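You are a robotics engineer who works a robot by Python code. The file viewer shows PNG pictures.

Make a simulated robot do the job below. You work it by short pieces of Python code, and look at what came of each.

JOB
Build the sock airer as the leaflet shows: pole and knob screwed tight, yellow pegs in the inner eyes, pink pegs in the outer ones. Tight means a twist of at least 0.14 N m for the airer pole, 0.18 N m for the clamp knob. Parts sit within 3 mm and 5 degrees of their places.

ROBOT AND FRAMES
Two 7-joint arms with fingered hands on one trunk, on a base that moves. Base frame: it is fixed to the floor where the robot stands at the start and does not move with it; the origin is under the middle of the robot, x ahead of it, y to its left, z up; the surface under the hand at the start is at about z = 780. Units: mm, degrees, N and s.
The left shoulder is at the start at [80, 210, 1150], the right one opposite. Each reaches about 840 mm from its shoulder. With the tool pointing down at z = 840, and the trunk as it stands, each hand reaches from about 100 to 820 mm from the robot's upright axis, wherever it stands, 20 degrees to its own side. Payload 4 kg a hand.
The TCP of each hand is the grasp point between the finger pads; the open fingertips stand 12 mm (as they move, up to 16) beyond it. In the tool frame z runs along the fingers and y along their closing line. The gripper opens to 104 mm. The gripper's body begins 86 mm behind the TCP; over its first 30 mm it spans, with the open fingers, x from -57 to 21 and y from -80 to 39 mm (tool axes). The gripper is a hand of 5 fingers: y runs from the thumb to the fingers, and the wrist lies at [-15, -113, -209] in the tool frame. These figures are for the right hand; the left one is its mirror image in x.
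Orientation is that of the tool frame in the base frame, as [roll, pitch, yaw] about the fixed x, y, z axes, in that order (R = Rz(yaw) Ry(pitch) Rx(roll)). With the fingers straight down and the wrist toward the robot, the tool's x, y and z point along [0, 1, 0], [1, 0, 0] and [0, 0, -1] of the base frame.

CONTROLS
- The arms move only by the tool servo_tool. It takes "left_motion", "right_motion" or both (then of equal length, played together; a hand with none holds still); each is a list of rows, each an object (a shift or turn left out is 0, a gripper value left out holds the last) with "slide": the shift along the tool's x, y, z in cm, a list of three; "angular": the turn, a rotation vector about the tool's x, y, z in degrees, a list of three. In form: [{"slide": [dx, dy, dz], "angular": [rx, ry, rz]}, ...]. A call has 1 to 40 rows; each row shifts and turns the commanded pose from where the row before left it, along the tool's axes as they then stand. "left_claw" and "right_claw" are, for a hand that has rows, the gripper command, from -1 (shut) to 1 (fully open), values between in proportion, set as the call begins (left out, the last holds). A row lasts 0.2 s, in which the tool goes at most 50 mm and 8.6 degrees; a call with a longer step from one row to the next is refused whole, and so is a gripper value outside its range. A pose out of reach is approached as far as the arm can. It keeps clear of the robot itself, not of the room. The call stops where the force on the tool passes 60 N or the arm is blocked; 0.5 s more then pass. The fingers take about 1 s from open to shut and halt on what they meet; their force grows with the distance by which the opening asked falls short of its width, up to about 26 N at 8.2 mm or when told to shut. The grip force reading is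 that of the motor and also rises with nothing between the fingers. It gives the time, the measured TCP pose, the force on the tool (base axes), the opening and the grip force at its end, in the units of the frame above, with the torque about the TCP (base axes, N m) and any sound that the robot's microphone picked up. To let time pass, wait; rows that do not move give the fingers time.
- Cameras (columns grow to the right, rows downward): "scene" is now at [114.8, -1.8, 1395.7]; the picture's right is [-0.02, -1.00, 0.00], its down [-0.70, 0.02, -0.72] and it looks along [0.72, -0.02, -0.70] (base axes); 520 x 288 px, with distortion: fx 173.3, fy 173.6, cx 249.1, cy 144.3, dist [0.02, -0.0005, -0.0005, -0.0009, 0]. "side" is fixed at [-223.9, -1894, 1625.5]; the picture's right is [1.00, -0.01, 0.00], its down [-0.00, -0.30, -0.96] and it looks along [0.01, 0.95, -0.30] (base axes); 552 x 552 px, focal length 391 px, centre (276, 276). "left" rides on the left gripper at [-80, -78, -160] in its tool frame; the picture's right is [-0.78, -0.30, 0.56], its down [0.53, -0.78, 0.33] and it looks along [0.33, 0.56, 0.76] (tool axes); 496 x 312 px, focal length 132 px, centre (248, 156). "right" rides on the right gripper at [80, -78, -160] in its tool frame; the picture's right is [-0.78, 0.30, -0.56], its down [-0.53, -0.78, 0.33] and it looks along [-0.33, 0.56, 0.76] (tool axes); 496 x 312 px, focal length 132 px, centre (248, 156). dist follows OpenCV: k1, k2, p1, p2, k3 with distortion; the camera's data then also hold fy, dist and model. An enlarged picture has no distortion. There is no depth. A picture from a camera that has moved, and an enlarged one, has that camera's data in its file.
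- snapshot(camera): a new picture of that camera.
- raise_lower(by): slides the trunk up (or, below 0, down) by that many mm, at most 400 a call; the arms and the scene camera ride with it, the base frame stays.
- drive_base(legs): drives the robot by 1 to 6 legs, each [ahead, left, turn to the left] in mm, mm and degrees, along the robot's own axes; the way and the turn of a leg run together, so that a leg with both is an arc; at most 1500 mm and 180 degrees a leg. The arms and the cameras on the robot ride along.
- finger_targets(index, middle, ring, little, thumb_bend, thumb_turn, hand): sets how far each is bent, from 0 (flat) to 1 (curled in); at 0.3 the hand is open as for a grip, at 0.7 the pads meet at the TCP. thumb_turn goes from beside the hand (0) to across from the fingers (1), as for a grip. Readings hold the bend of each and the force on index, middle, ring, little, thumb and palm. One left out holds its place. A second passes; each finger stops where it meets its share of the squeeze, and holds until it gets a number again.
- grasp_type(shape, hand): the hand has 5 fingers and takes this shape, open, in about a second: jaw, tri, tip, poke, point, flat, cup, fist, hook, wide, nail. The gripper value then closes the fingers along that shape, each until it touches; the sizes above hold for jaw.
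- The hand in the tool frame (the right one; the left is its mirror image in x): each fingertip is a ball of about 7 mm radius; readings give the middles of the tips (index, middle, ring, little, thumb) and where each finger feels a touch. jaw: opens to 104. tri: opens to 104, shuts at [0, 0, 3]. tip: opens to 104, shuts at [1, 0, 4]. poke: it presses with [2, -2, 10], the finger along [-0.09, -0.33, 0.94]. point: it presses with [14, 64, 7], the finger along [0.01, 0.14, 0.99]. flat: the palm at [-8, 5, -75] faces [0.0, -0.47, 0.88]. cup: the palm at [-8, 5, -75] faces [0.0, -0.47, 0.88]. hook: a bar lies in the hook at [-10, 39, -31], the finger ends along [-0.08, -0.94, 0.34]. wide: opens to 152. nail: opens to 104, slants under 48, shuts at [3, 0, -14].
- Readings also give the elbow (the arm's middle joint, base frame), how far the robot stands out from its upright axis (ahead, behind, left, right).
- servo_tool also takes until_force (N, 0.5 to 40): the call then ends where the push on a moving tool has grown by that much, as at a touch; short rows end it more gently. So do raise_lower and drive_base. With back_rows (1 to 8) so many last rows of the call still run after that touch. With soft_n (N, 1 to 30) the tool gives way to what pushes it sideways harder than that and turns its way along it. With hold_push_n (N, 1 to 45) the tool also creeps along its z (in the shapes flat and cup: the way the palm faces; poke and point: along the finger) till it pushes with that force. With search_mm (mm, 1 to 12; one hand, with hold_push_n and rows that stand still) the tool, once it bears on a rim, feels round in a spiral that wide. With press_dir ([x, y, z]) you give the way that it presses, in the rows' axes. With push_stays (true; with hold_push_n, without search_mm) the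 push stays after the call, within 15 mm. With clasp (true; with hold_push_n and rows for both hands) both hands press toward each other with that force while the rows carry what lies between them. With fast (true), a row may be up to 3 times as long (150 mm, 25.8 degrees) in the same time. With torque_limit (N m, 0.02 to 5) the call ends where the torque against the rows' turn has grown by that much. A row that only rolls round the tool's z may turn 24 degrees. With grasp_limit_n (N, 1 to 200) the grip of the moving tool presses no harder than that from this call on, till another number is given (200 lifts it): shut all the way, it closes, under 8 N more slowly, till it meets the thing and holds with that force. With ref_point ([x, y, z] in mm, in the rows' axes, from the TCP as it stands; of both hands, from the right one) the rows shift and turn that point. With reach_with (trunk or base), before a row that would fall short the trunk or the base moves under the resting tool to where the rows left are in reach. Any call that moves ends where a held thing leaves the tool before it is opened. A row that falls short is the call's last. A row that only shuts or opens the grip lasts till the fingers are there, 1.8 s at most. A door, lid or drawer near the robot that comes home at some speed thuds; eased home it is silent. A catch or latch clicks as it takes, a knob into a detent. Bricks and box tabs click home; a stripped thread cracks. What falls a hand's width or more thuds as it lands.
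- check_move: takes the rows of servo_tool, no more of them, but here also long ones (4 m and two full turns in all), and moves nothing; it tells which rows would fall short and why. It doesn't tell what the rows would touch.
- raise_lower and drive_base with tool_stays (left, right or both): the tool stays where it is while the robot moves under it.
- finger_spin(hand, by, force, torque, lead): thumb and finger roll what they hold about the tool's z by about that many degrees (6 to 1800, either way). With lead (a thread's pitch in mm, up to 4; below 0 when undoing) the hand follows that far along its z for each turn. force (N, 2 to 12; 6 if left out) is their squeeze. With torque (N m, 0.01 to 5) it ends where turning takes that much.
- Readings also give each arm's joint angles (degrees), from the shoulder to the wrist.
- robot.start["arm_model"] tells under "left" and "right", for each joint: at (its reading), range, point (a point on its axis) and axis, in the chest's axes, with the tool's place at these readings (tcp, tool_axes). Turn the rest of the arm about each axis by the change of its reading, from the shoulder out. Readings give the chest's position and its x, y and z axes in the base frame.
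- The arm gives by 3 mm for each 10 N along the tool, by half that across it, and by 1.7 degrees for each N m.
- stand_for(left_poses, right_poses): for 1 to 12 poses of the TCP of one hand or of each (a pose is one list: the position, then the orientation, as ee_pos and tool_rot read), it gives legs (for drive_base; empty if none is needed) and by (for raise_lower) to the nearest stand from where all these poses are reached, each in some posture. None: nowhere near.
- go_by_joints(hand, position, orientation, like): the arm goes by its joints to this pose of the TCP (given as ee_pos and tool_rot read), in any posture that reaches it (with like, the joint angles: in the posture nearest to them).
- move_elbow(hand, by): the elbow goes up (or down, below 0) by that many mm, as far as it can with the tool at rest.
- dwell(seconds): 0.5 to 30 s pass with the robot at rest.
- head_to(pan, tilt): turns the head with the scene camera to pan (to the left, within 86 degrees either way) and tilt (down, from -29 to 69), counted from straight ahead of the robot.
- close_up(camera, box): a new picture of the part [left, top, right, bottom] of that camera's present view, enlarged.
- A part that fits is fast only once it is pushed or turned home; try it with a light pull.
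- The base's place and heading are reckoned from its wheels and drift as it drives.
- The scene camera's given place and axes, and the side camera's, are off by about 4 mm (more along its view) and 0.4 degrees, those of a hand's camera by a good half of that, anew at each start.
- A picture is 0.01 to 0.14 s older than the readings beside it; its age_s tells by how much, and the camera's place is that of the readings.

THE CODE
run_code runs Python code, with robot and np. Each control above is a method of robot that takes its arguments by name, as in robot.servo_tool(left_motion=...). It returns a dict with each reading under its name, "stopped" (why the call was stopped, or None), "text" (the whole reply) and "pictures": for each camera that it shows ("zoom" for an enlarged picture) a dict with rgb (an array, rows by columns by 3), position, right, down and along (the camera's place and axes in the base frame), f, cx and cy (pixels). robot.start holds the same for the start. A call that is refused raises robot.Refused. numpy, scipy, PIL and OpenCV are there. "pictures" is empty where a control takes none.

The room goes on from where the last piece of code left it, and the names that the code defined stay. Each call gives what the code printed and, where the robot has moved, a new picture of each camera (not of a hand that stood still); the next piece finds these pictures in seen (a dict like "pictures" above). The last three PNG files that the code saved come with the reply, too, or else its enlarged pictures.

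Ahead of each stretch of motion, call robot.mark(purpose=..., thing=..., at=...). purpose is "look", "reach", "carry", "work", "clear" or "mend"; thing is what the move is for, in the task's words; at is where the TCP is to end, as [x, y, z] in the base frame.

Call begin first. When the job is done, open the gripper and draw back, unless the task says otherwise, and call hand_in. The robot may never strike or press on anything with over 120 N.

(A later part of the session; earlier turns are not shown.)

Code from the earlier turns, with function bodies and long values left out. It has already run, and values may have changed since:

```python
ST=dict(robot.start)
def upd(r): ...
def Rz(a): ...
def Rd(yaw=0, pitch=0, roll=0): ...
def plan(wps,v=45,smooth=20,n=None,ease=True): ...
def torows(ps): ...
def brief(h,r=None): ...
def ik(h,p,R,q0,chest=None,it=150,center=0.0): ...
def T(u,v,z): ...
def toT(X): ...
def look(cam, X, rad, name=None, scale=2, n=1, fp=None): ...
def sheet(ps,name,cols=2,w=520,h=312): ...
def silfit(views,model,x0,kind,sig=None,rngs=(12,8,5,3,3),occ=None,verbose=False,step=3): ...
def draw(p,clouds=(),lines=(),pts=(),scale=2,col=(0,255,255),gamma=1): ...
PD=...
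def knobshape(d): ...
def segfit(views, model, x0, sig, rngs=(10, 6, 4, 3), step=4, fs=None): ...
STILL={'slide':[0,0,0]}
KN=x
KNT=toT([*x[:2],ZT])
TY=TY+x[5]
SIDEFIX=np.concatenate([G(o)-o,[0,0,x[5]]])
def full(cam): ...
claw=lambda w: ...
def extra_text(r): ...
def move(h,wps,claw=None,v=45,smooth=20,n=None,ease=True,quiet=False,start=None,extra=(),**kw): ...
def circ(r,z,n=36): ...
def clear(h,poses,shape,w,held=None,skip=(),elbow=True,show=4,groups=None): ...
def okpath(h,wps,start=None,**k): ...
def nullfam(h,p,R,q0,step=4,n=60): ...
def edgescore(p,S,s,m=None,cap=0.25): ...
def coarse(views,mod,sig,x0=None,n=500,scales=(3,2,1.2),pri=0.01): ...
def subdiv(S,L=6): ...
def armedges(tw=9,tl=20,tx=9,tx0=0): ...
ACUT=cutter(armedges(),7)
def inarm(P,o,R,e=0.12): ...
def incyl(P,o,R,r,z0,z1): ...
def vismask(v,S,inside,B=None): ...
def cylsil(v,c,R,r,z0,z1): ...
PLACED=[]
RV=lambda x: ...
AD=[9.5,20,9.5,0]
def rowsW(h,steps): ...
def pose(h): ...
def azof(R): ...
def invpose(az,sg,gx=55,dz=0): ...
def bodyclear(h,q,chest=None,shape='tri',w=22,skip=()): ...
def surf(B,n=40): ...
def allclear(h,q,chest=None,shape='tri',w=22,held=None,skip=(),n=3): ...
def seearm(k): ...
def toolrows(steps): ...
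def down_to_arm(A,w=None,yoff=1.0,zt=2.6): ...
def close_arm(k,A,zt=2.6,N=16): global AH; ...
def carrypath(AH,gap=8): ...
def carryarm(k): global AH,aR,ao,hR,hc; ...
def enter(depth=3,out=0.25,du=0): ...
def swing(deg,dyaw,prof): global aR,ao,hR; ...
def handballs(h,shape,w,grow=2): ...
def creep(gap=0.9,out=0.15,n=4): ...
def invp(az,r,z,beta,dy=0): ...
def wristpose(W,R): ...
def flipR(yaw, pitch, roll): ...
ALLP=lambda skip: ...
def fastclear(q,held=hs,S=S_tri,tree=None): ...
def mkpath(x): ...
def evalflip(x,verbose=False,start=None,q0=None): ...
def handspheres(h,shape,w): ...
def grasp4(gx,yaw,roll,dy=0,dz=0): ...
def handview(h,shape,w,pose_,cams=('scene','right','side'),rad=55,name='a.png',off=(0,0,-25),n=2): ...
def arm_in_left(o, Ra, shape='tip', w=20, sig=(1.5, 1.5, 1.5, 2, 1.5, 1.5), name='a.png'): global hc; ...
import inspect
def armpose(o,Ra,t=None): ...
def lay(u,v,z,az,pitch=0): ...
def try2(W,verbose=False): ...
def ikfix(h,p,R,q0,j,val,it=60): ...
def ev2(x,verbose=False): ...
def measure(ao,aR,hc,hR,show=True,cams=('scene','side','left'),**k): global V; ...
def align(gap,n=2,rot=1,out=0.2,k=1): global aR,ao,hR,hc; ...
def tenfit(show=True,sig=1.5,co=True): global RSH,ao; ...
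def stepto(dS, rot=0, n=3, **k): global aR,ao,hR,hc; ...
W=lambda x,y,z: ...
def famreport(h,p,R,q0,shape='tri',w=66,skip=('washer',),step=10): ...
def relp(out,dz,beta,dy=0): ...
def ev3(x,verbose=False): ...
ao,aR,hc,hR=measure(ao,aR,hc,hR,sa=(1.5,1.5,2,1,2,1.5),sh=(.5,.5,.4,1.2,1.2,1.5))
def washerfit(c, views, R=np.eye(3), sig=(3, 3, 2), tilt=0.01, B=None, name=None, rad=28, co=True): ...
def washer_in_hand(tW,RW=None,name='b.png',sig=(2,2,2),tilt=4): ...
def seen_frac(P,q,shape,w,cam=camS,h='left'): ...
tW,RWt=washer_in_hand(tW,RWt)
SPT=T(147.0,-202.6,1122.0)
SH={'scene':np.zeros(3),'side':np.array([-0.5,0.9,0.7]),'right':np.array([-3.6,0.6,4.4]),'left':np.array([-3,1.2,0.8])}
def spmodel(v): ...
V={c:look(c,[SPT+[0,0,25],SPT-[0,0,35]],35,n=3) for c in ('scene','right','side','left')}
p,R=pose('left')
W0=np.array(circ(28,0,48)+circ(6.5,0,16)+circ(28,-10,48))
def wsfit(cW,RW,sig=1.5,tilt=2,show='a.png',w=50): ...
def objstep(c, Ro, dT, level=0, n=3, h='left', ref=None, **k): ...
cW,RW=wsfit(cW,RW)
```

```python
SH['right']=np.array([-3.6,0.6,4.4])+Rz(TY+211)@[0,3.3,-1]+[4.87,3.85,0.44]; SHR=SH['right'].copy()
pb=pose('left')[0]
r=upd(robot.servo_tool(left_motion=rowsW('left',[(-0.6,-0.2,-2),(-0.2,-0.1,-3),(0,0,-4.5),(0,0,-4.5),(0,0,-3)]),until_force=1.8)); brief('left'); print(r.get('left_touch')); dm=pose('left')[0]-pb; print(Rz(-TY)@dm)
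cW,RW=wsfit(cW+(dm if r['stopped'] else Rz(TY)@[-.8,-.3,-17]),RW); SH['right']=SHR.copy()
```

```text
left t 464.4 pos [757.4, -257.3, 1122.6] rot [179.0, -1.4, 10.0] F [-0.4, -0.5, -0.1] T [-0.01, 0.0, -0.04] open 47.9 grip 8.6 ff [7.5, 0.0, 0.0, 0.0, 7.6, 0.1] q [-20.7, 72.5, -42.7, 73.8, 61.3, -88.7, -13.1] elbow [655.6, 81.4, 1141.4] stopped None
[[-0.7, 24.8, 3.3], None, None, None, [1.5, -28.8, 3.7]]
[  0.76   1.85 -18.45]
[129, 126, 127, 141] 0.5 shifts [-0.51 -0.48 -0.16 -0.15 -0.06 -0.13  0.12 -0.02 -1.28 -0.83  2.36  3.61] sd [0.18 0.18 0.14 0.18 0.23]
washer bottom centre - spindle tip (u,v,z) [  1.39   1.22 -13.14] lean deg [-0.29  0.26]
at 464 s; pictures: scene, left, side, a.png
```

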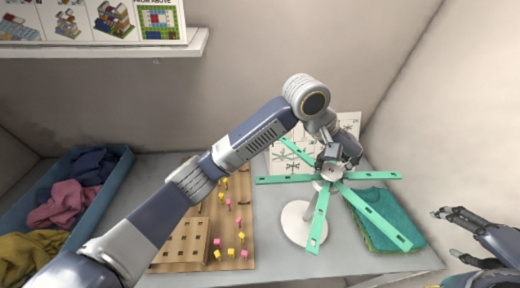

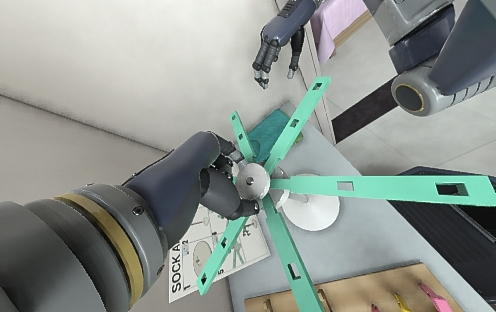

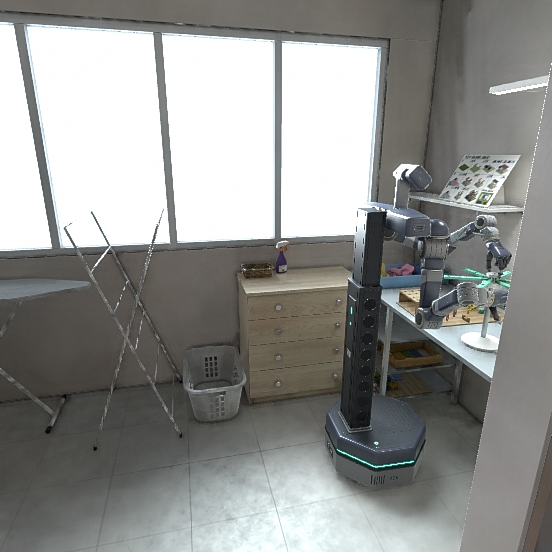

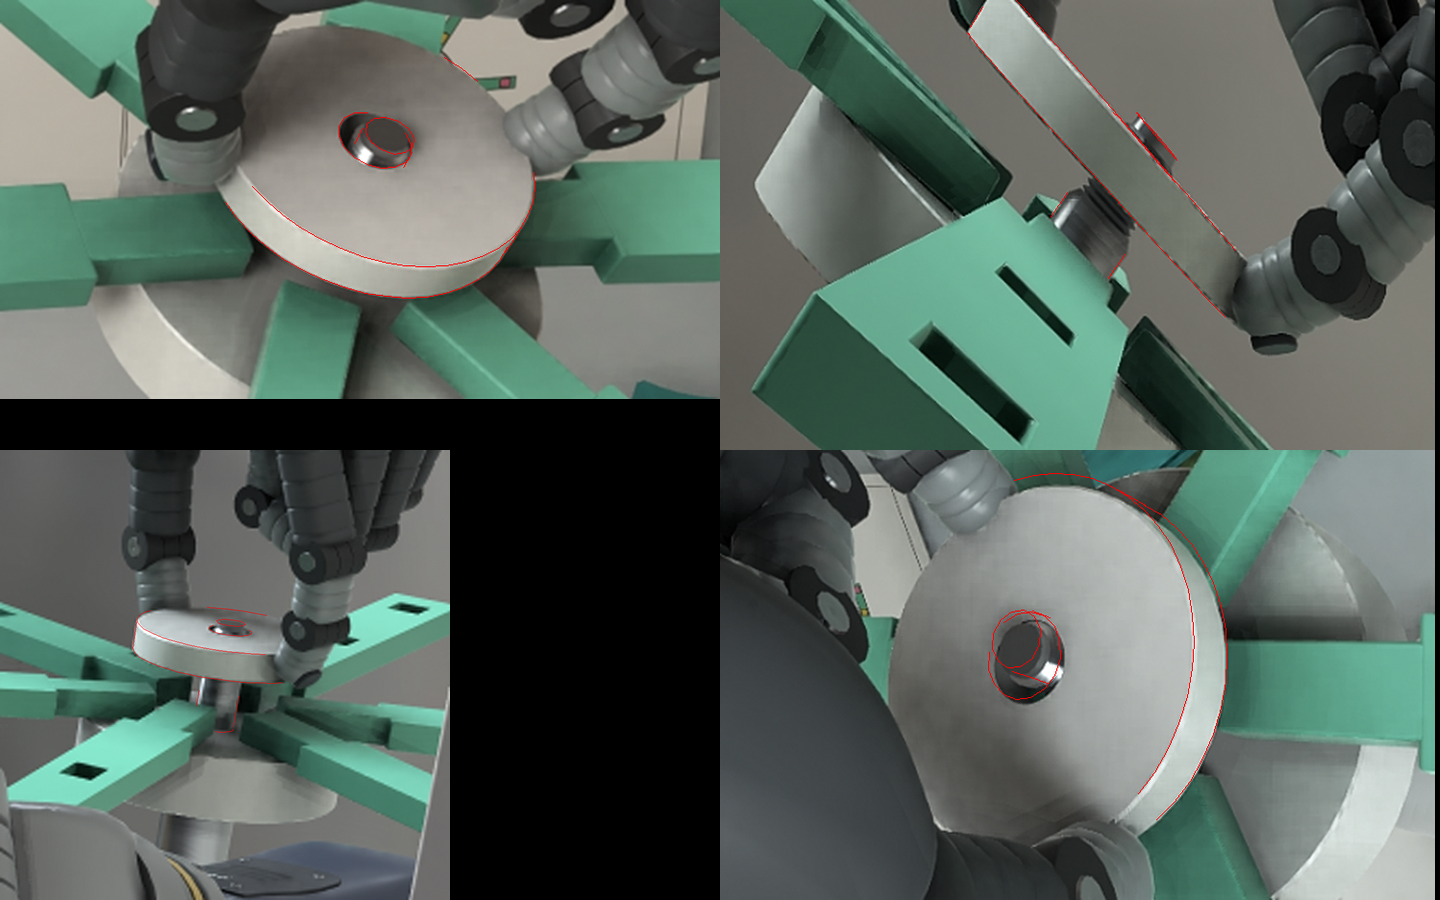

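```python
SH['left']=np.array([-3.5,0.5,0.0])
pb=pose('left')[0]
r=upd(robot.servo_tool(left_motion=rowsW('left',[(-0.55,-0.6,-0.8),(-0.45,-0.5,-1.2),(-0.1,-0.1,-1.5),(0,0,-2),(0,0,-3),(0,0,-2.5),(0,0,-1.5),(0,0,-1)]),until_force=1.8)); brief('left'); print(r.get('left_touch')); dm=pose('left')[0]-pb; print(Rz(-TY)@dm)
cW,RW=wsfit(cW+(dm if r['stopped'] else Rz(TY)@[-1.1,-1.2,-13.2]),RW); SH['right']=SHR.copy()
```

```text
left t 466.7 pos [755.3, -258.9, 1111.7] rot [179.0, -1.4, 10.0] F [0.1, -0.3, 0.3] T [-0.01, 0.04, -0.03] open 47.9 grip 7.9 ff [7.8, 0.0, 0.1, 0.0, 7.6, 0.0] q [-20.5, 70.9, -43.2, 74.5, 60.5, -87.9, -13.3] elbow [654.6, 83.7, 1135.3] stopped stopped in row 8 (left hand): the force on the tool changed by as much as was asked; the commanded pose now lies on the row's line, as far along as the tool got
[[0.8, 25.6, 3.8], None, None, None, [1.1, -29.8, 3.0]]
[-1.7  -0.42 -9.8 ]
[140, 187, 126, 143] 0.43 shifts [-0.01 -0.25 -0.56 -2.36 -1.09 -1.13  0.13 -0.04 -1.33  1.47  0.08 -0.88] sd [0.13 0.11 0.11 0.15 0.17]
washer bottom centre - spindle tip (u,v,z) [ -0.24   0.45 -24.4 ] lean deg [-0.04 -0.04]
at 467 s; pictures: scene, left, side, a.png
```

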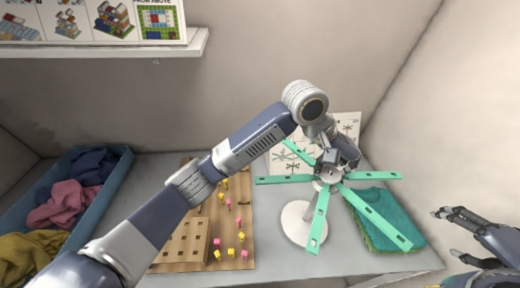

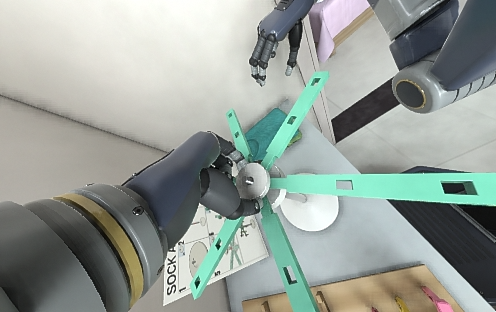

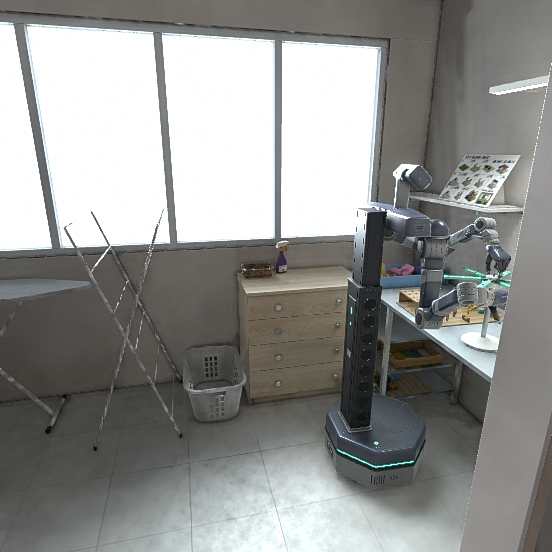

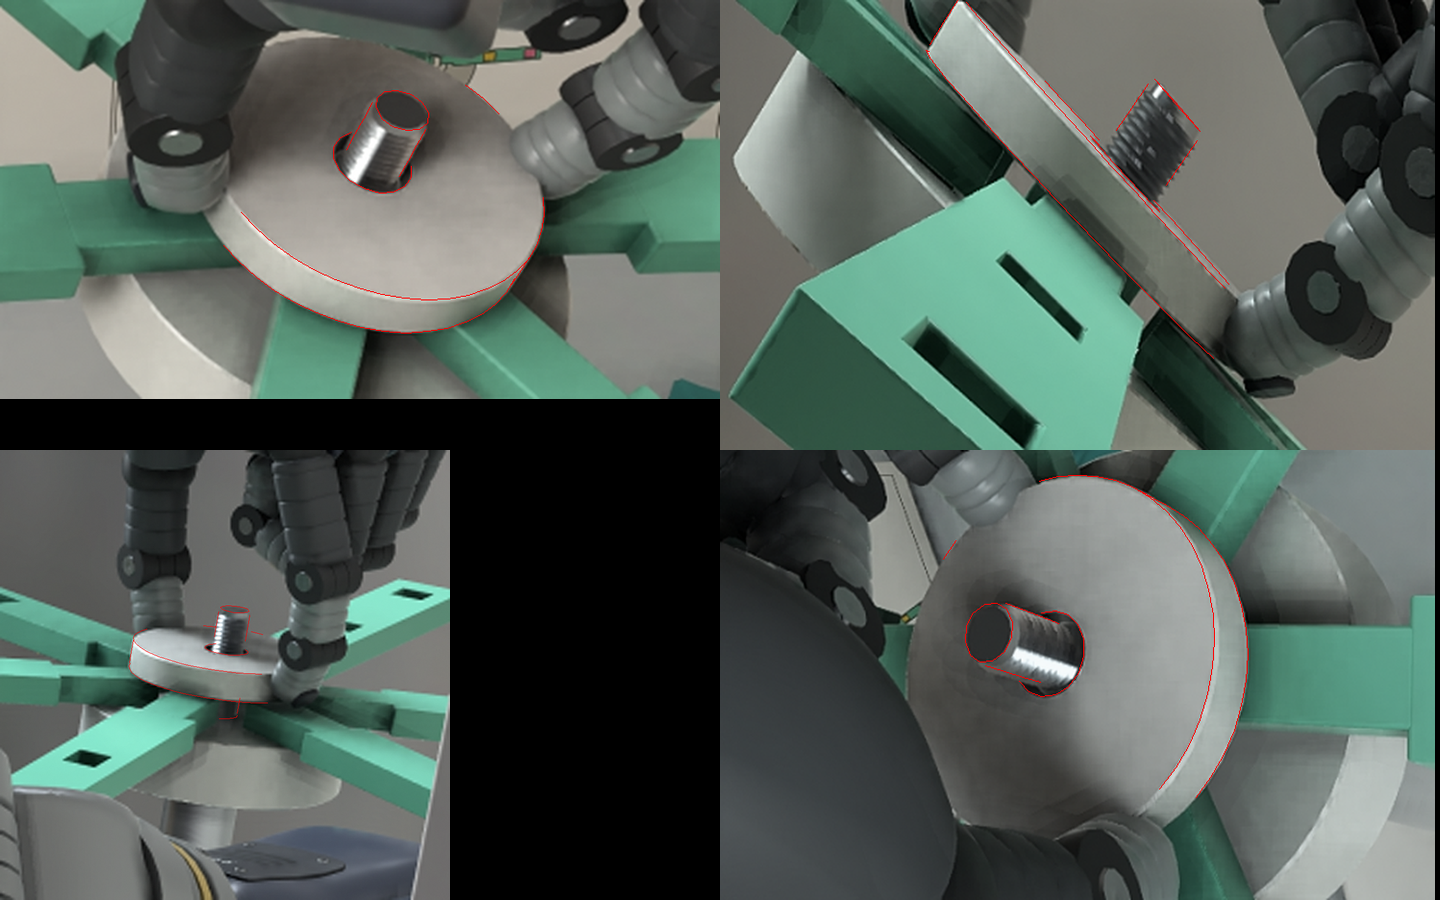

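```python
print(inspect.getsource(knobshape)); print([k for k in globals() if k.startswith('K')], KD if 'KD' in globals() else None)
KC=T(381.3,113.1,804)
res=[]
for yaw in range(-130,21,10):
    R=Rd(TY+yaw); c=clear('left',[(KC+[0,0,dz],R) for dz in (0,15,30,50,70,90)],'tip',44,skip=('knob','table'),elbow=False,show=0)
    F=nullfam('left',KC,R,ST['left_joint angles'],step=10,n=3)
    print(yaw,[(n,k[0],k[1]) for n,k in c[:4]],len(F))
```

```text
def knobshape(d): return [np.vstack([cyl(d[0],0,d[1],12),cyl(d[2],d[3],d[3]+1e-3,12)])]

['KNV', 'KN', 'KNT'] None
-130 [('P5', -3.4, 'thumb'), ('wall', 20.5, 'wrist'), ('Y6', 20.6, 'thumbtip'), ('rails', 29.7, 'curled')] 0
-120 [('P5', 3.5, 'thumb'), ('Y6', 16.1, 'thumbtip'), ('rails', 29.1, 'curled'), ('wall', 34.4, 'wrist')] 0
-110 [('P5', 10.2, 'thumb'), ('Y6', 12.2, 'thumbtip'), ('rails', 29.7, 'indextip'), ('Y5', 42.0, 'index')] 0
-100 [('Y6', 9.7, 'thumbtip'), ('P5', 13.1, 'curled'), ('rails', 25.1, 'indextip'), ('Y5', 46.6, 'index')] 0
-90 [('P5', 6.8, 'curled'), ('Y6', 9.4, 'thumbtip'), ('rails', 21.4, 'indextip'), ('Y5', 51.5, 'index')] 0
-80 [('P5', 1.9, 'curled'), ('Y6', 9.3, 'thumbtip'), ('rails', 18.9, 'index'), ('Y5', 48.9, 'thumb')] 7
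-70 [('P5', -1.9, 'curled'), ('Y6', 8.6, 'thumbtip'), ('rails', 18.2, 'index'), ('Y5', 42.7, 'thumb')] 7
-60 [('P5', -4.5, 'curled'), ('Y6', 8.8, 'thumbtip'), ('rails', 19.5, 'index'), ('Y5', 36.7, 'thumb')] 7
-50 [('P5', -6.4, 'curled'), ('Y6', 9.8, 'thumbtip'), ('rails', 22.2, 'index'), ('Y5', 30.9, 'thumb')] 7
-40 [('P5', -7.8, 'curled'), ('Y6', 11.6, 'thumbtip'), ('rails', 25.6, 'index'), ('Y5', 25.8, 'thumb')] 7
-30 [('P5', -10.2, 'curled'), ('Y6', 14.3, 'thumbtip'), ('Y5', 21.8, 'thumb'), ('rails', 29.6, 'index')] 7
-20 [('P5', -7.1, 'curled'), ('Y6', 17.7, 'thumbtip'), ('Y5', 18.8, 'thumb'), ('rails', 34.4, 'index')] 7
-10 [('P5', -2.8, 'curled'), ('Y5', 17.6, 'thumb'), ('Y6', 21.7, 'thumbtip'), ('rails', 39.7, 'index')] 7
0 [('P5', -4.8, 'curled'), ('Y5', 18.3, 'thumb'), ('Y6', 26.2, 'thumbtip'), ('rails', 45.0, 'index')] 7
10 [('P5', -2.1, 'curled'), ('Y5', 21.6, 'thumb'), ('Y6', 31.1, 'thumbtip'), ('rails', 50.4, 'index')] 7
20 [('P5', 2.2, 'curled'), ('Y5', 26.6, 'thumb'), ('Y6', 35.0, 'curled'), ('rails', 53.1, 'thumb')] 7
at 467 s; pictures: none, as the robot has not moved
```

```python
q0=np.array(ST['left_joint angles'])
for yaw,roll in [(-100,0),(-95,0),(-90,0),(-85,0),(-95,4),(-90,4),(-100,8),(-95,8),(-90,8),(-85,8),(-100,12),(-90,12),(-80,12),(-70,15),(70,0),(80,0),(90,0),(100,0)]:
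    R=Rd(TY+yaw,0,roll); c=clear('left',[(KC+[0,0,dz],R) for dz in (0,15,30,50,70,90)],'tip',42,skip=('knob','table'),elbow=False,show=0)
    q,e,pts=ik('left',KC,R,[30,56,-80,42,102,-77,-71] if yaw<0 else [0,40,-90,60,-20,-50,130])
    print(yaw,roll,[(n,k[0],k[1]) for n,k in c[:3]],round(e,1),np.round(q),np.round(toT(pts[3])))
fs=full('scene'); sheet([look('scene',KC,90,n=2),look('right',KC,90,n=2)],'a.png',2,720,450)
```

```text
-100 0 [('Y6', 10.6, 'thumbtip'), ('P5', 13.1, 'curled'), ('rails', 25.6, 'indextip')] 15.3 [  -0.   67.  -71.    2.  108.  -74. -110.] [ 113.  251. 1126.]
-95 0 [('P5', 9.8, 'curled'), ('Y6', 10.2, 'thumbtip'), ('rails', 23.7, 'indextip')] 9.5 [   0.   67.  -70.    2.  108.  -72. -106.] [ 113.  253. 1124.]
-90 0 [('P5', 6.8, 'curled'), ('Y6', 10.3, 'thumbtip'), ('rails', 22.0, 'index')] 3.5 [   0.   67.  -69.    2.  108.  -70. -103.] [ 112.  254. 1123.]
-85 0 [('P5', 4.2, 'curled'), ('Y6', 11.0, 'thumbtip'), ('rails', 20.6, 'index')] 0.1 [  4.  65. -70.   9. 106. -67. -96.] [ 107.  271. 1116.]
-95 4 [('Y6', 10.2, 'thumbtip'), ('P5', 11.9, 'curled'), ('rails', 24.0, 'indextip')] 0.5 [   0.   67.  -69.    2.  108.  -71. -109.] [ 112.  253. 1122.]
-90 4 [('P5', 9.5, 'curled'), ('Y6', 10.4, 'thumbtip'), ('rails', 22.3, 'indextip')] 0.2 [  7.  64. -71.  14. 105. -66. -99.] [ 102.  283. 1111.]
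-100 8 [('Y6', 10.5, 'thumbtip'), ('P5', 16.5, 'thumbtip'), ('rails', 25.8, 'indextip')] 0.1 [   4.   65.  -70.    8.  107.  -70. -113.] [ 107.  269. 1116.]
-95 8 [('Y6', 10.2, 'thumbtip'), ('P5', 14.6, 'curled'), ('rails', 24.1, 'indextip')] 0.3 [   9.   63.  -71.   18.  104.  -65. -104.] [  98.  292. 1107.]
-90 8 [('Y6', 10.4, 'thumbtip'), ('P5', 12.5, 'curled'), ('rails', 22.6, 'indextip')] 0.0 [ 12.  62. -72.  25. 102. -61. -97.] [  91.  307. 1100.]
-85 8 [('P5', 10.4, 'curled'), ('Y6', 11.1, 'thumbtip'), ('rails', 21.1, 'indextip')] 0.2 [ 15.  60. -74.  30. 100. -57. -89.] [  83.  320. 1095.]
-100 12 [('Y6', 10.4, 'thumbtip'), ('P5', 16.4, 'thumbtip'), ('rails', 25.6, 'indextip')] 0.1 [  10.   62.  -71.   21.  104.  -65. -110.] [  95.  299. 1103.]
-90 12 [('Y6', 10.4, 'thumbtip'), ('P5', 15.0, 'curled'), ('rails', 22.6, 'indextip')] 0.2 [ 17.  60. -74.  33.  99. -57. -95.] [  79.  325. 1091.]
-80 12 [('Y6', 10.4, 'thumbtip'), ('P5', 11.7, 'curled'), ('rails', 20.1, 'indextip')] 0.0 [ 21.  58. -77.  41.  94. -49. -80.] [  68.  341. 1085.]
-70 15 [('Y6', 9.6, 'thumbtip'), ('P5', 11.1, 'curled'), ('rails', 18.6, 'index')] 0.0 [ 26.  57. -83.  51.  83. -39. -60.] [  56.  359. 1081.]
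70 0 [('P5', 1.2, 'index'), ('Y6', 15.3, 'indextip'), ('Y5', 22.1, 'curled')] 0.3 [-15.  62. -64.  18.  21. -82. 111.] [  96.  182. 1100.]
80 0 [('P5', 3.6, 'index'), ('Y6', 12.9, 'indextip'), ('rails', 20.5, 'thumb')] 3.5 [-23.  67. -59.   2.  22. -80. 115.] [  95.  142. 1119.]
90 0 [('P5', 7.4, 'index'), ('Y6', 12.4, 'indextip'), ('rails', 17.1, 'thumb')] 15.3 [-23.  67. -56.   2.  22. -83. 123.] [  96.  143. 1121.]
100 0 [('Y6', 12.0, 'indextip'), ('P5', 12.2, 'index'), ('rails', 15.5, 'thumb')] 26.4 [-22.  68. -53.   2.  22. -86. 130.] [  98.  145. 1122.]
at 467 s; pictures: a.png
```

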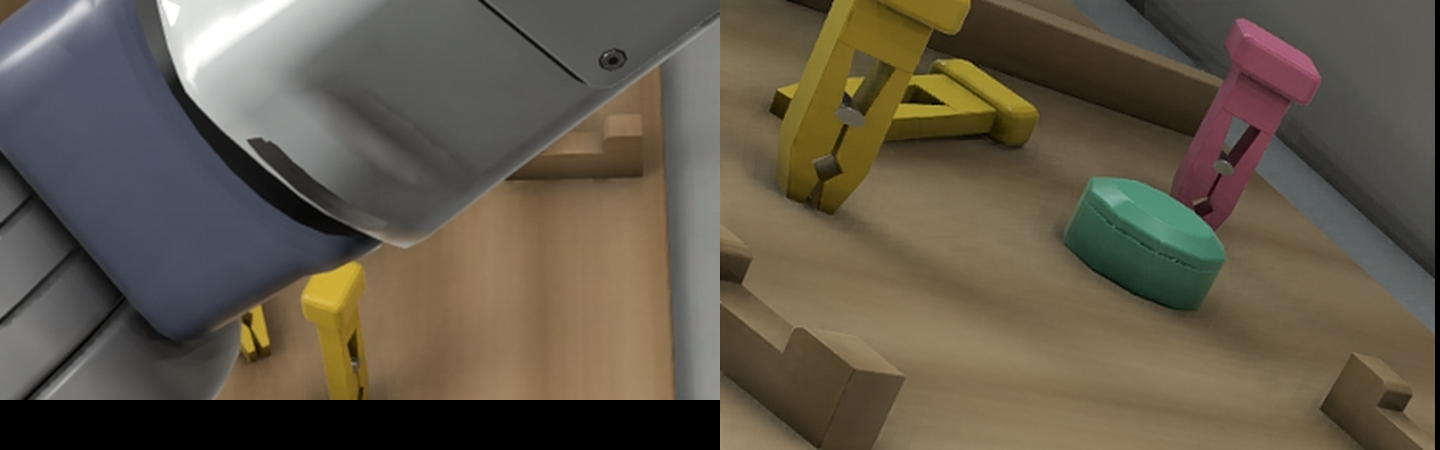

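```python
print(KN,KNT)
p,R=pose('left'); Rk=Rd(TY-88,0,8)
wps=[(p+[0,0,45],R),(T(185,-80,1160),Rd(TY-88,0,3)),(T(215,70,1110),Rd(TY-88,0,6)),(T(300,108,985),Rk),(KC-Rk[:,2]*100,Rk)]
ps=plan([(p,R)]+wps,v=45,smooth=40); print(len(ps),clear('left',ps[2:],'tip',66,show=0)[:5],okpath('left',wps,v=45,smooth=40))
robot.mark(purpose='clear',thing='washer',at=wps[0][0].tolist())
r=upd(robot.servo_tool(left_motion=[STILL],left_claw=claw(68))); brief('left'); print(r.get('left_touch'),r.get('heard'))
robot.mark(purpose='reach',thing='clamp knob',at=KC.tolist())
r=move('left',wps,v=45,smooth=40); assert not r['stopped']; print(r.get('heard'))
sheet([look('left',KC,60,n=2),look('scene',KC,90,n=2),look('scene',SPT-[0,0,15],45,n=2),look('right',SPT-[0,0,15],45,n=2)],'a.png',2,720,450)
```

```text
[938.97  92.57   0.44  15.38  22.38  11.17  26.68] [381.33 113.08 786.  ]
16 [('pole', (18.7, 'indextip', 0)), ('shelf', (38.8, 'wrist', 7)), ('placed', (39.7, 'indextip', 0)), ('P5', (49.2, 'thumbtip', 13)), ('hub', (51.0, 'indextip', 0))] (True, 15, 'every row is in reach')
left t 468.2 pos [755.3, -259.0, 1111.8] rot [179.0, -1.4, 10.0] F [0.3, 0.2, 0.5] T [-0.01, -0.01, -0.04] open 69.7 grip 0.1 ff [0.0, 0.0, 0.0, 0.0, 0.0, 0.1] q [-20.5, 70.9, -43.2, 74.5, 60.5, -87.9, -13.3] elbow [654.6, 83.7, 1135.3] stopped None
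None None
15 rows; err [-0.04 -1.14  1.04] [ 0.15  0.24 -0.04]
left t 472.4 pos [921.4, 89.9, 904.2] rot [-179.8, -7.8, 11.8] F [-0.2, -0.1, -0.2] T [0.02, -0.01, 0.0] open 69.7 grip 0.2 ff [0.0, 0.0, 0.1, 0.0, 0.1, 0.0] q [15.6, 55.1, -40.8, 50.0, 66.2, -79.0, -77.3] elbow [589.2, 233.7, 1064.2] stopped None
  > left joints allow a turn about the tool's z of: [40.0, -200.0]
None
at 472 s; pictures: scene, left, side, a.png
```

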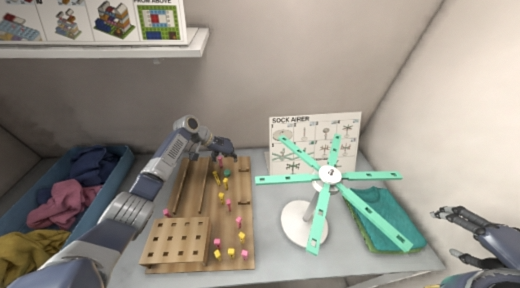

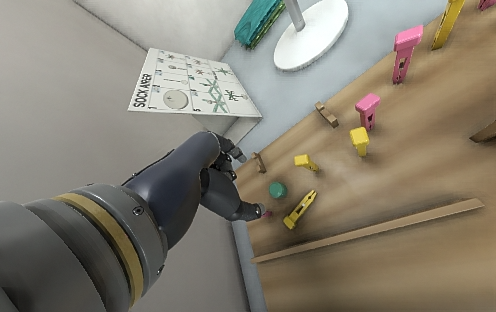

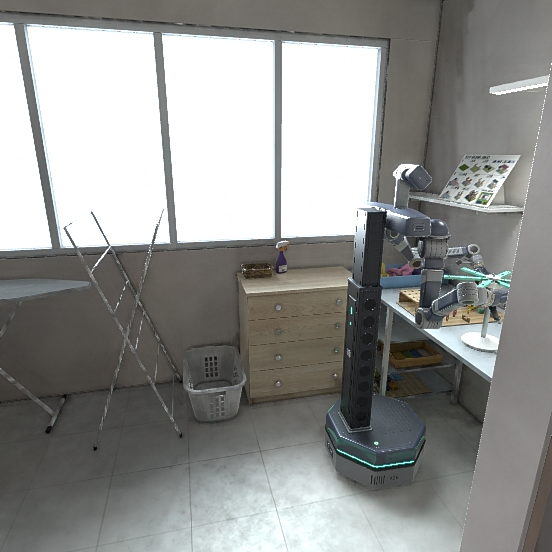

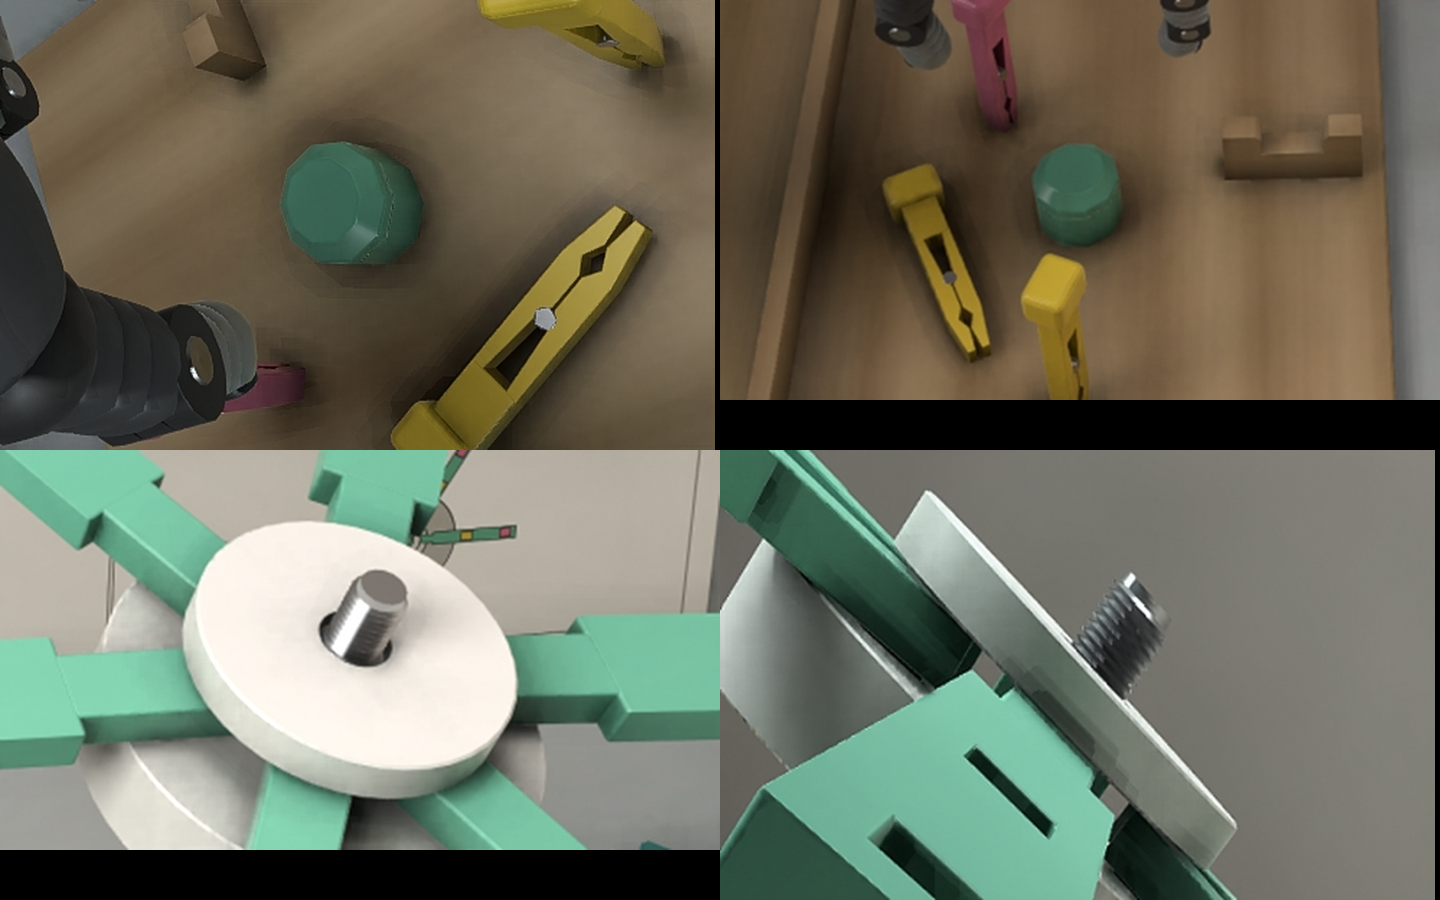

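```python
print(PD)
KS=knobshape(KN[3:])[0]
def knobfit(c,RK,views,sig=(2,2,1.5,0.01,0.01,8),occ=None,name=None,kind='E'):
    mod=lambda x:[KS@(RV([x[3],x[4],0])@RK@Rz(x[5])).T+c+x[:3]]
    x,info=silfit(views,mod,np.zeros(6),kind,sig=sig,rngs=(14,8,5,3),occ=occ)
    if name: sheet([draw(v,clouds=mod(x),scale=1.5) for v in views],name,2,720,450)
    return c+x[:3],RV([x[3],x[4],0])@RK@Rz(x[5]),info
vL=look('left',KC,30,n=3); vS=look('scene',KC,30,n=3)
kL,RKl,i1=knobfit(T(380.5,113,786),np.eye(3),[vL],name='a.png'); kS,RKs,i2=knobfit(T(381.3,113.1,786),np.eye(3),[vS],sig=(2,2,.1,.01,.01,8),name='b.png')
print(toT(kL),azof(RKl),i1,toT(kS),azof(RKs),i2)
Y6V=[look('left',T(357,161,792),52,n=3),look('scene',T(357,161,792),52,n=3)]
```

```text
[19.73 14.78 13.76  2.74 12.9   8.02 79.73  7.64 15.91]
[377.72 115.19 791.01] -5.644928881458447 {'n': [201], 'med': 0.9788230074616477, 'sd': array([0.28, 0.11, 0.53, 0.01, 0.01, 1.05])} [381.27 113.47 786.01] -15.434393757607404 {'n': [124], 'med': 0.7774508646850422, 'sd': array([0.14, 0.11, 0.1 , 0.01, 0.01, 2.26])}
at 472 s; pictures: a.png, b.png
```

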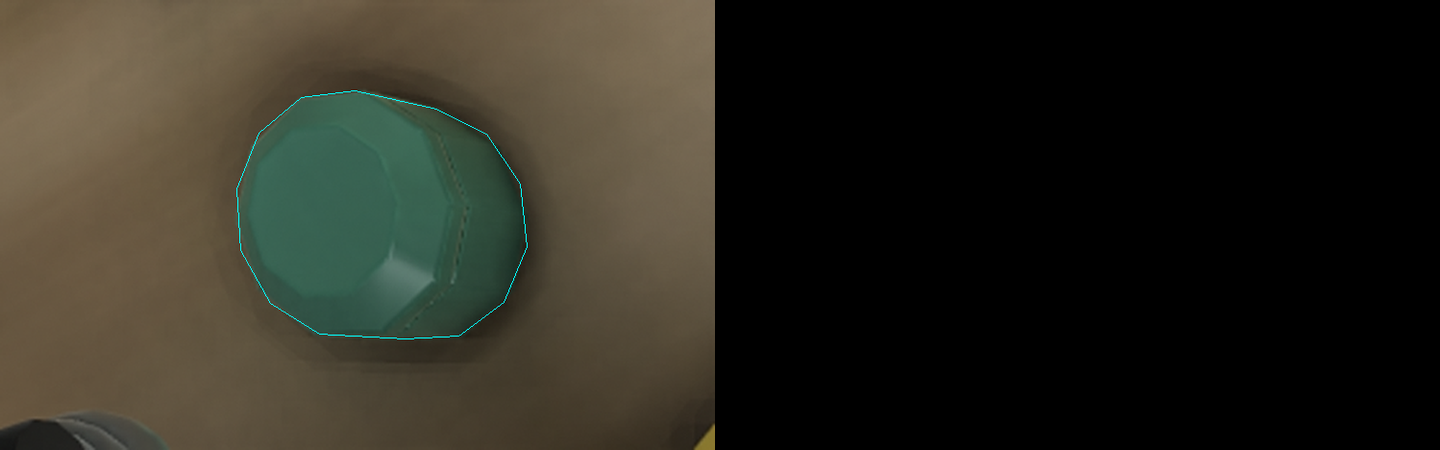

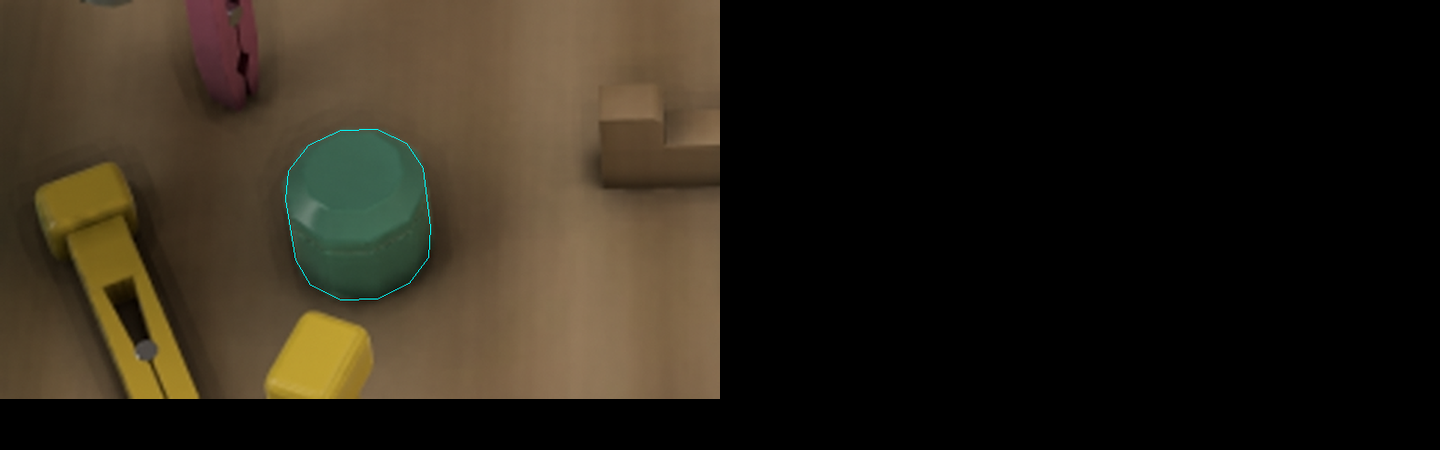

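```python
def knobedges(d,n=10):
    r,zs,rt,zt=d; a=np.arange(n)*2*np.pi/n; c=np.stack([np.cos(a),np.sin(a),0*a],1); S=[]
    A,Bq,C=c*r,c*r+[0,0,zs],c*rt+[0,0,zt]
    for i in range(n):
        j=(i+1)%n; S+=[(A[i],A[j]),(Bq[i],Bq[j]),(C[i],C[j]),(Bq[i],C[i])]
    return np.array(S)
def inknob(P,c,RK,d,m=0.4):
    Q=(P-c)@RK; r,zs,rt,zt=d; a=(np.arange(10)+.5)*np.pi/5; rr=np.max(Q[...,0,None]*np.cos(a)+Q[...,1,None]*np.sin(a),-1)/np.cos(np.pi/10)
    return (Q[...,2]>m)&(Q[...,2]<zt-m/2)&(rr<np.interp(Q[...,2],[zs,zt],[r,rt])-m)
KD=np.array([15.6,22.4,10,26.7])
best=[]
for y0 in range(0,36,4):
    RK=Rz(TY+y0); c=T(380.3,113.6,786.5); E=knobedges(KD); k=vismask(vL,E@RK.T+c,lambda P:inknob(P,c,RK,KD))
    mod=lambda x:knobedges(KD+x[4:])[k]@(RK@Rz(x[3])).T+c+x[:3]
    x=coarse([vL],mod,[1.5,1.5,.3,2,.3,1,.7,.5],n=150); best.append((edgescore(vL,mod(x),1.5),y0,x))
best.sort(key=lambda a:-a[0]); print([(round(b[0],1),b[1],round(b[2][3],1)) for b in best]); _,y0,x=best[0]
RK=Rz(TY+y0+x[3]); x[3]=0; cs=T(381.3,113.3,786); E=knobedges(KD); M={id(vL):vismask(vL,E@RK.T+c,lambda P:inknob(P,c,RK,KD)),id(vS):vismask(vS,E@RK.T+cs,lambda P:inknob(P,cs,RK,KD))}
mod=lambda x,v:knobedges(KD+x[4:8])[M[id(v)]]@(RK@Rz(x[3])).T+(c+x[:3] if v is vL else cs+[x[8],x[9],0])
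x,info=segfit([vL,vS],mod,np.r_[x,0,0],[2,2,1,4,1,2,2,2,1,1],rngs=(6,4,3),step=3); print(x,info)
KD=KD+x[4:8]; kL=c+x[:3]; RK=RK@Rz(x[3]); print(KD,toT(kL),azof(RK))
sheet([draw(v,lines=mod(x,v),scale=1.5) for v in (vL,vS)],'a.png',2,720,450)
```

```text
[(np.float64(124.6), 16, np.float64(-0.5)), (np.float64(122.1), 12, np.float64(1.2)), (np.float64(120.6), 20, np.float64(-1.5)), (np.float64(114.2), 8, np.float64(1.1)), (np.float64(111.6), 24, np.float64(-1.7)), (np.float64(104.8), 28, np.float64(-2.4)), (np.float64(102.8), 4, np.float64(1.4)), (np.float64(100.4), 32, np.float64(-0.8)), (np.float64(99.4), 0, np.float64(-0.5))]
[-0.3   0.15 -0.36 -0.24  0.16  0.23  1.04  0.26 -0.09  0.14] {'n': [318, 162], 'med': 0.46, 'sd': array([0.49, 0.2 , 1.  , 0.62, 0.06, 0.19, 0.06, 0.2 , 0.15, 0.1 ])}
[15.76 22.63 11.04 26.96] [380.03 113.8  786.14] 15.301573189844914
at 472 s; pictures: a.png
```

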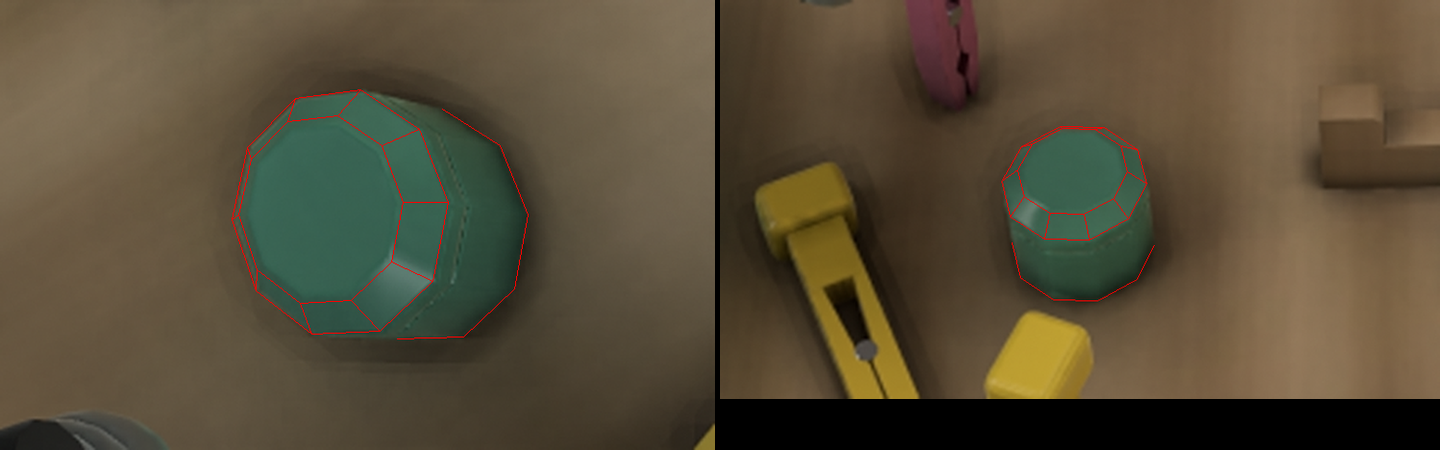

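```python
Rk=Rd(TY-84,0,9); pad=kL+[0,0,13.8]; pg=pad-Rk@[-0.3,-1.0,3.5]
p,R=pose('left'); pre=pg-Rk[:,2]*20
seq=plan([(p,R),(pg-Rk[:,2]*70,Rk),(pre,Rk)],v=25)
print(len(seq),clear('left',[(a+[1.2,0,0],b) for a,b in seq[2:]+[(pg,Rk)]],'tip',44,skip=('knob',),show=0)[:5])
r=move('left',[(pg-Rk[:,2]*70,Rk),(pre,Rk)],v=25,claw=claw(44)); print(r['left_fingertips'],r.get('left_touch'))
def knob_left(c,RK,w=44,sig=(2,2,2,.01,.01,3),name='a.png',co=True):
    v=look('left',c+RK[:,2]*14,26,n=3); E=knobedges(KD); k=vismask(v,E@RK.T+c,lambda P:inknob(P,c,RK,KD),handballs('left','tip',w)); m=np.array([0,0,14.])
    mod=lambda x:((E[k]-m)@RV(x[3:]).T+m)@RK.T+c+x[:3]
    x=coarse([v],mod,sig,n=200) if co else np.zeros(6); x,info=segfit([v],mod,x,sig,rngs=(6,4,3),step=3)
    if name: draw(v,lines=mod(x),scale=1.5).save(name)
    R2=RK@RV(x[3:]); c2=c+x[:3]+RK@m-R2@m; p,R=pose('left'); print('knob middle in tool',R.T@(c2+R2@m-p),'lean',np.degrees(Rz(-TY)@R2[:,2])[:2],'bottom',toT(c2),info['n'],info['med'],info['sd']); return c2,R2
kL,RK=knob_left(kL,RK)
```

```text
6 [('table', (5.4, 'thumbtip', 4)), ('Y6', (10.2, 'thumbtip', 4)), ('P5', (11.2, 'curled', 4)), ('rails', (19.9, 'indextip', 4)), ('Y5', (39.9, 'thumb', 4))]
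5 rows; err [-0.52 -1.54 -2.04] [-0.23 -0.27 -0.12]
left t 473.8 pos [930.3, 91.4, 821.3] rot [179.7, -9.2, 15.8] F [-0.4, -0.2, 0.7] T [0.0, -0.01, -0.02] open 42.7 grip 0.0 ff [0.1, 0.0, 0.1, 0.0, 0.0, 0.1] q [12.4, 50.5, -39.2, 39.6, 65.3, -67.1, -84.9] elbow [581.7, 215.9, 1044.8] stopped None
  > left joints allow a turn about the tool's z of: [30.0, -180.0]
[[0.3, 28.8, 3.5], [8.8, -3.7, -47.2], [25.0, -7.5, -55.9], [37.1, -9.2, -62.0], [-0.2, -29.8, 3.5]] None
knob middle in tool [ 0.49 -1.86 22.89] lean [0. 0.] bottom [379.94 113.18 784.63] [267] 0.61 [0.27 0.13 0.35 0.01 0.01 0.5 ]
at 474 s; pictures: scene, left, side, a.png
```

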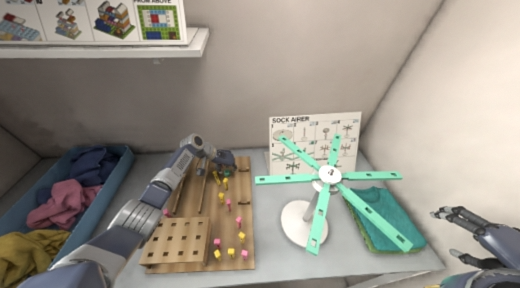

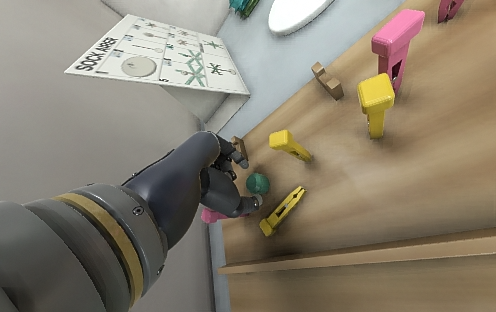

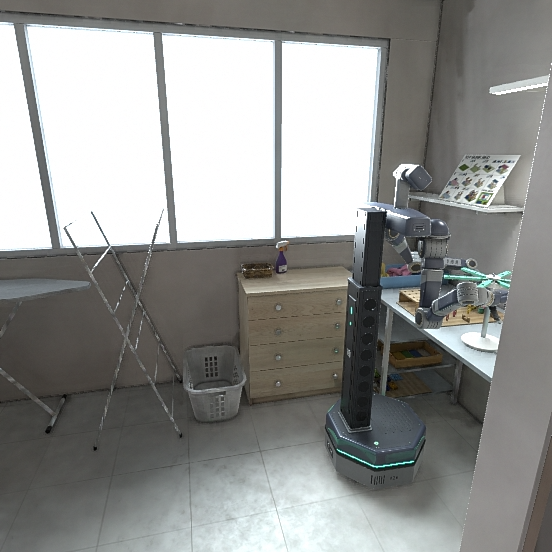

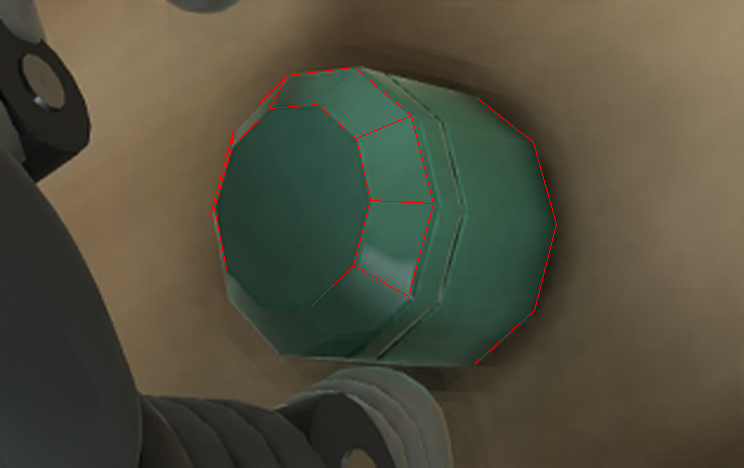

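```python
pb,R=pose('left'); d=np.array([0.3,-0.6,18.6])
r=upd(robot.servo_tool(left_motion=toolrows([d*0.3,d*0.45,d*0.25]))); brief('left'); print(r.get('left_touch'),R.T@(pose('left')[0]-pb))
kL,RK=knob_left(kL,RK)
```

```text
left t 474.8 pos [932.7, 93.7, 804.2] rot [179.7, -9.2, 15.8] F [0.5, 0.1, -0.1] T [0.02, 0.03, -0.04] open 42.7 grip 0.0 ff [0.0, 0.1, 0.0, 0.0, 0.0, 0.0] q [10.6, 51.1, -38.1, 34.1, 66.4, -64.8, -88.7] elbow [584.4, 211.7, 1046.3] stopped None
None [ 1.2  -0.53 17.41]
knob middle in tool [ 0.2 -0.8  3.9] lean [0. 0.] bottom [380.63 112.72 786.33] [227] 0.64 [0.37 0.19 0.46 0.01 0.01 0.5 ]
at 475 s; pictures: scene, left, side, a.png
```

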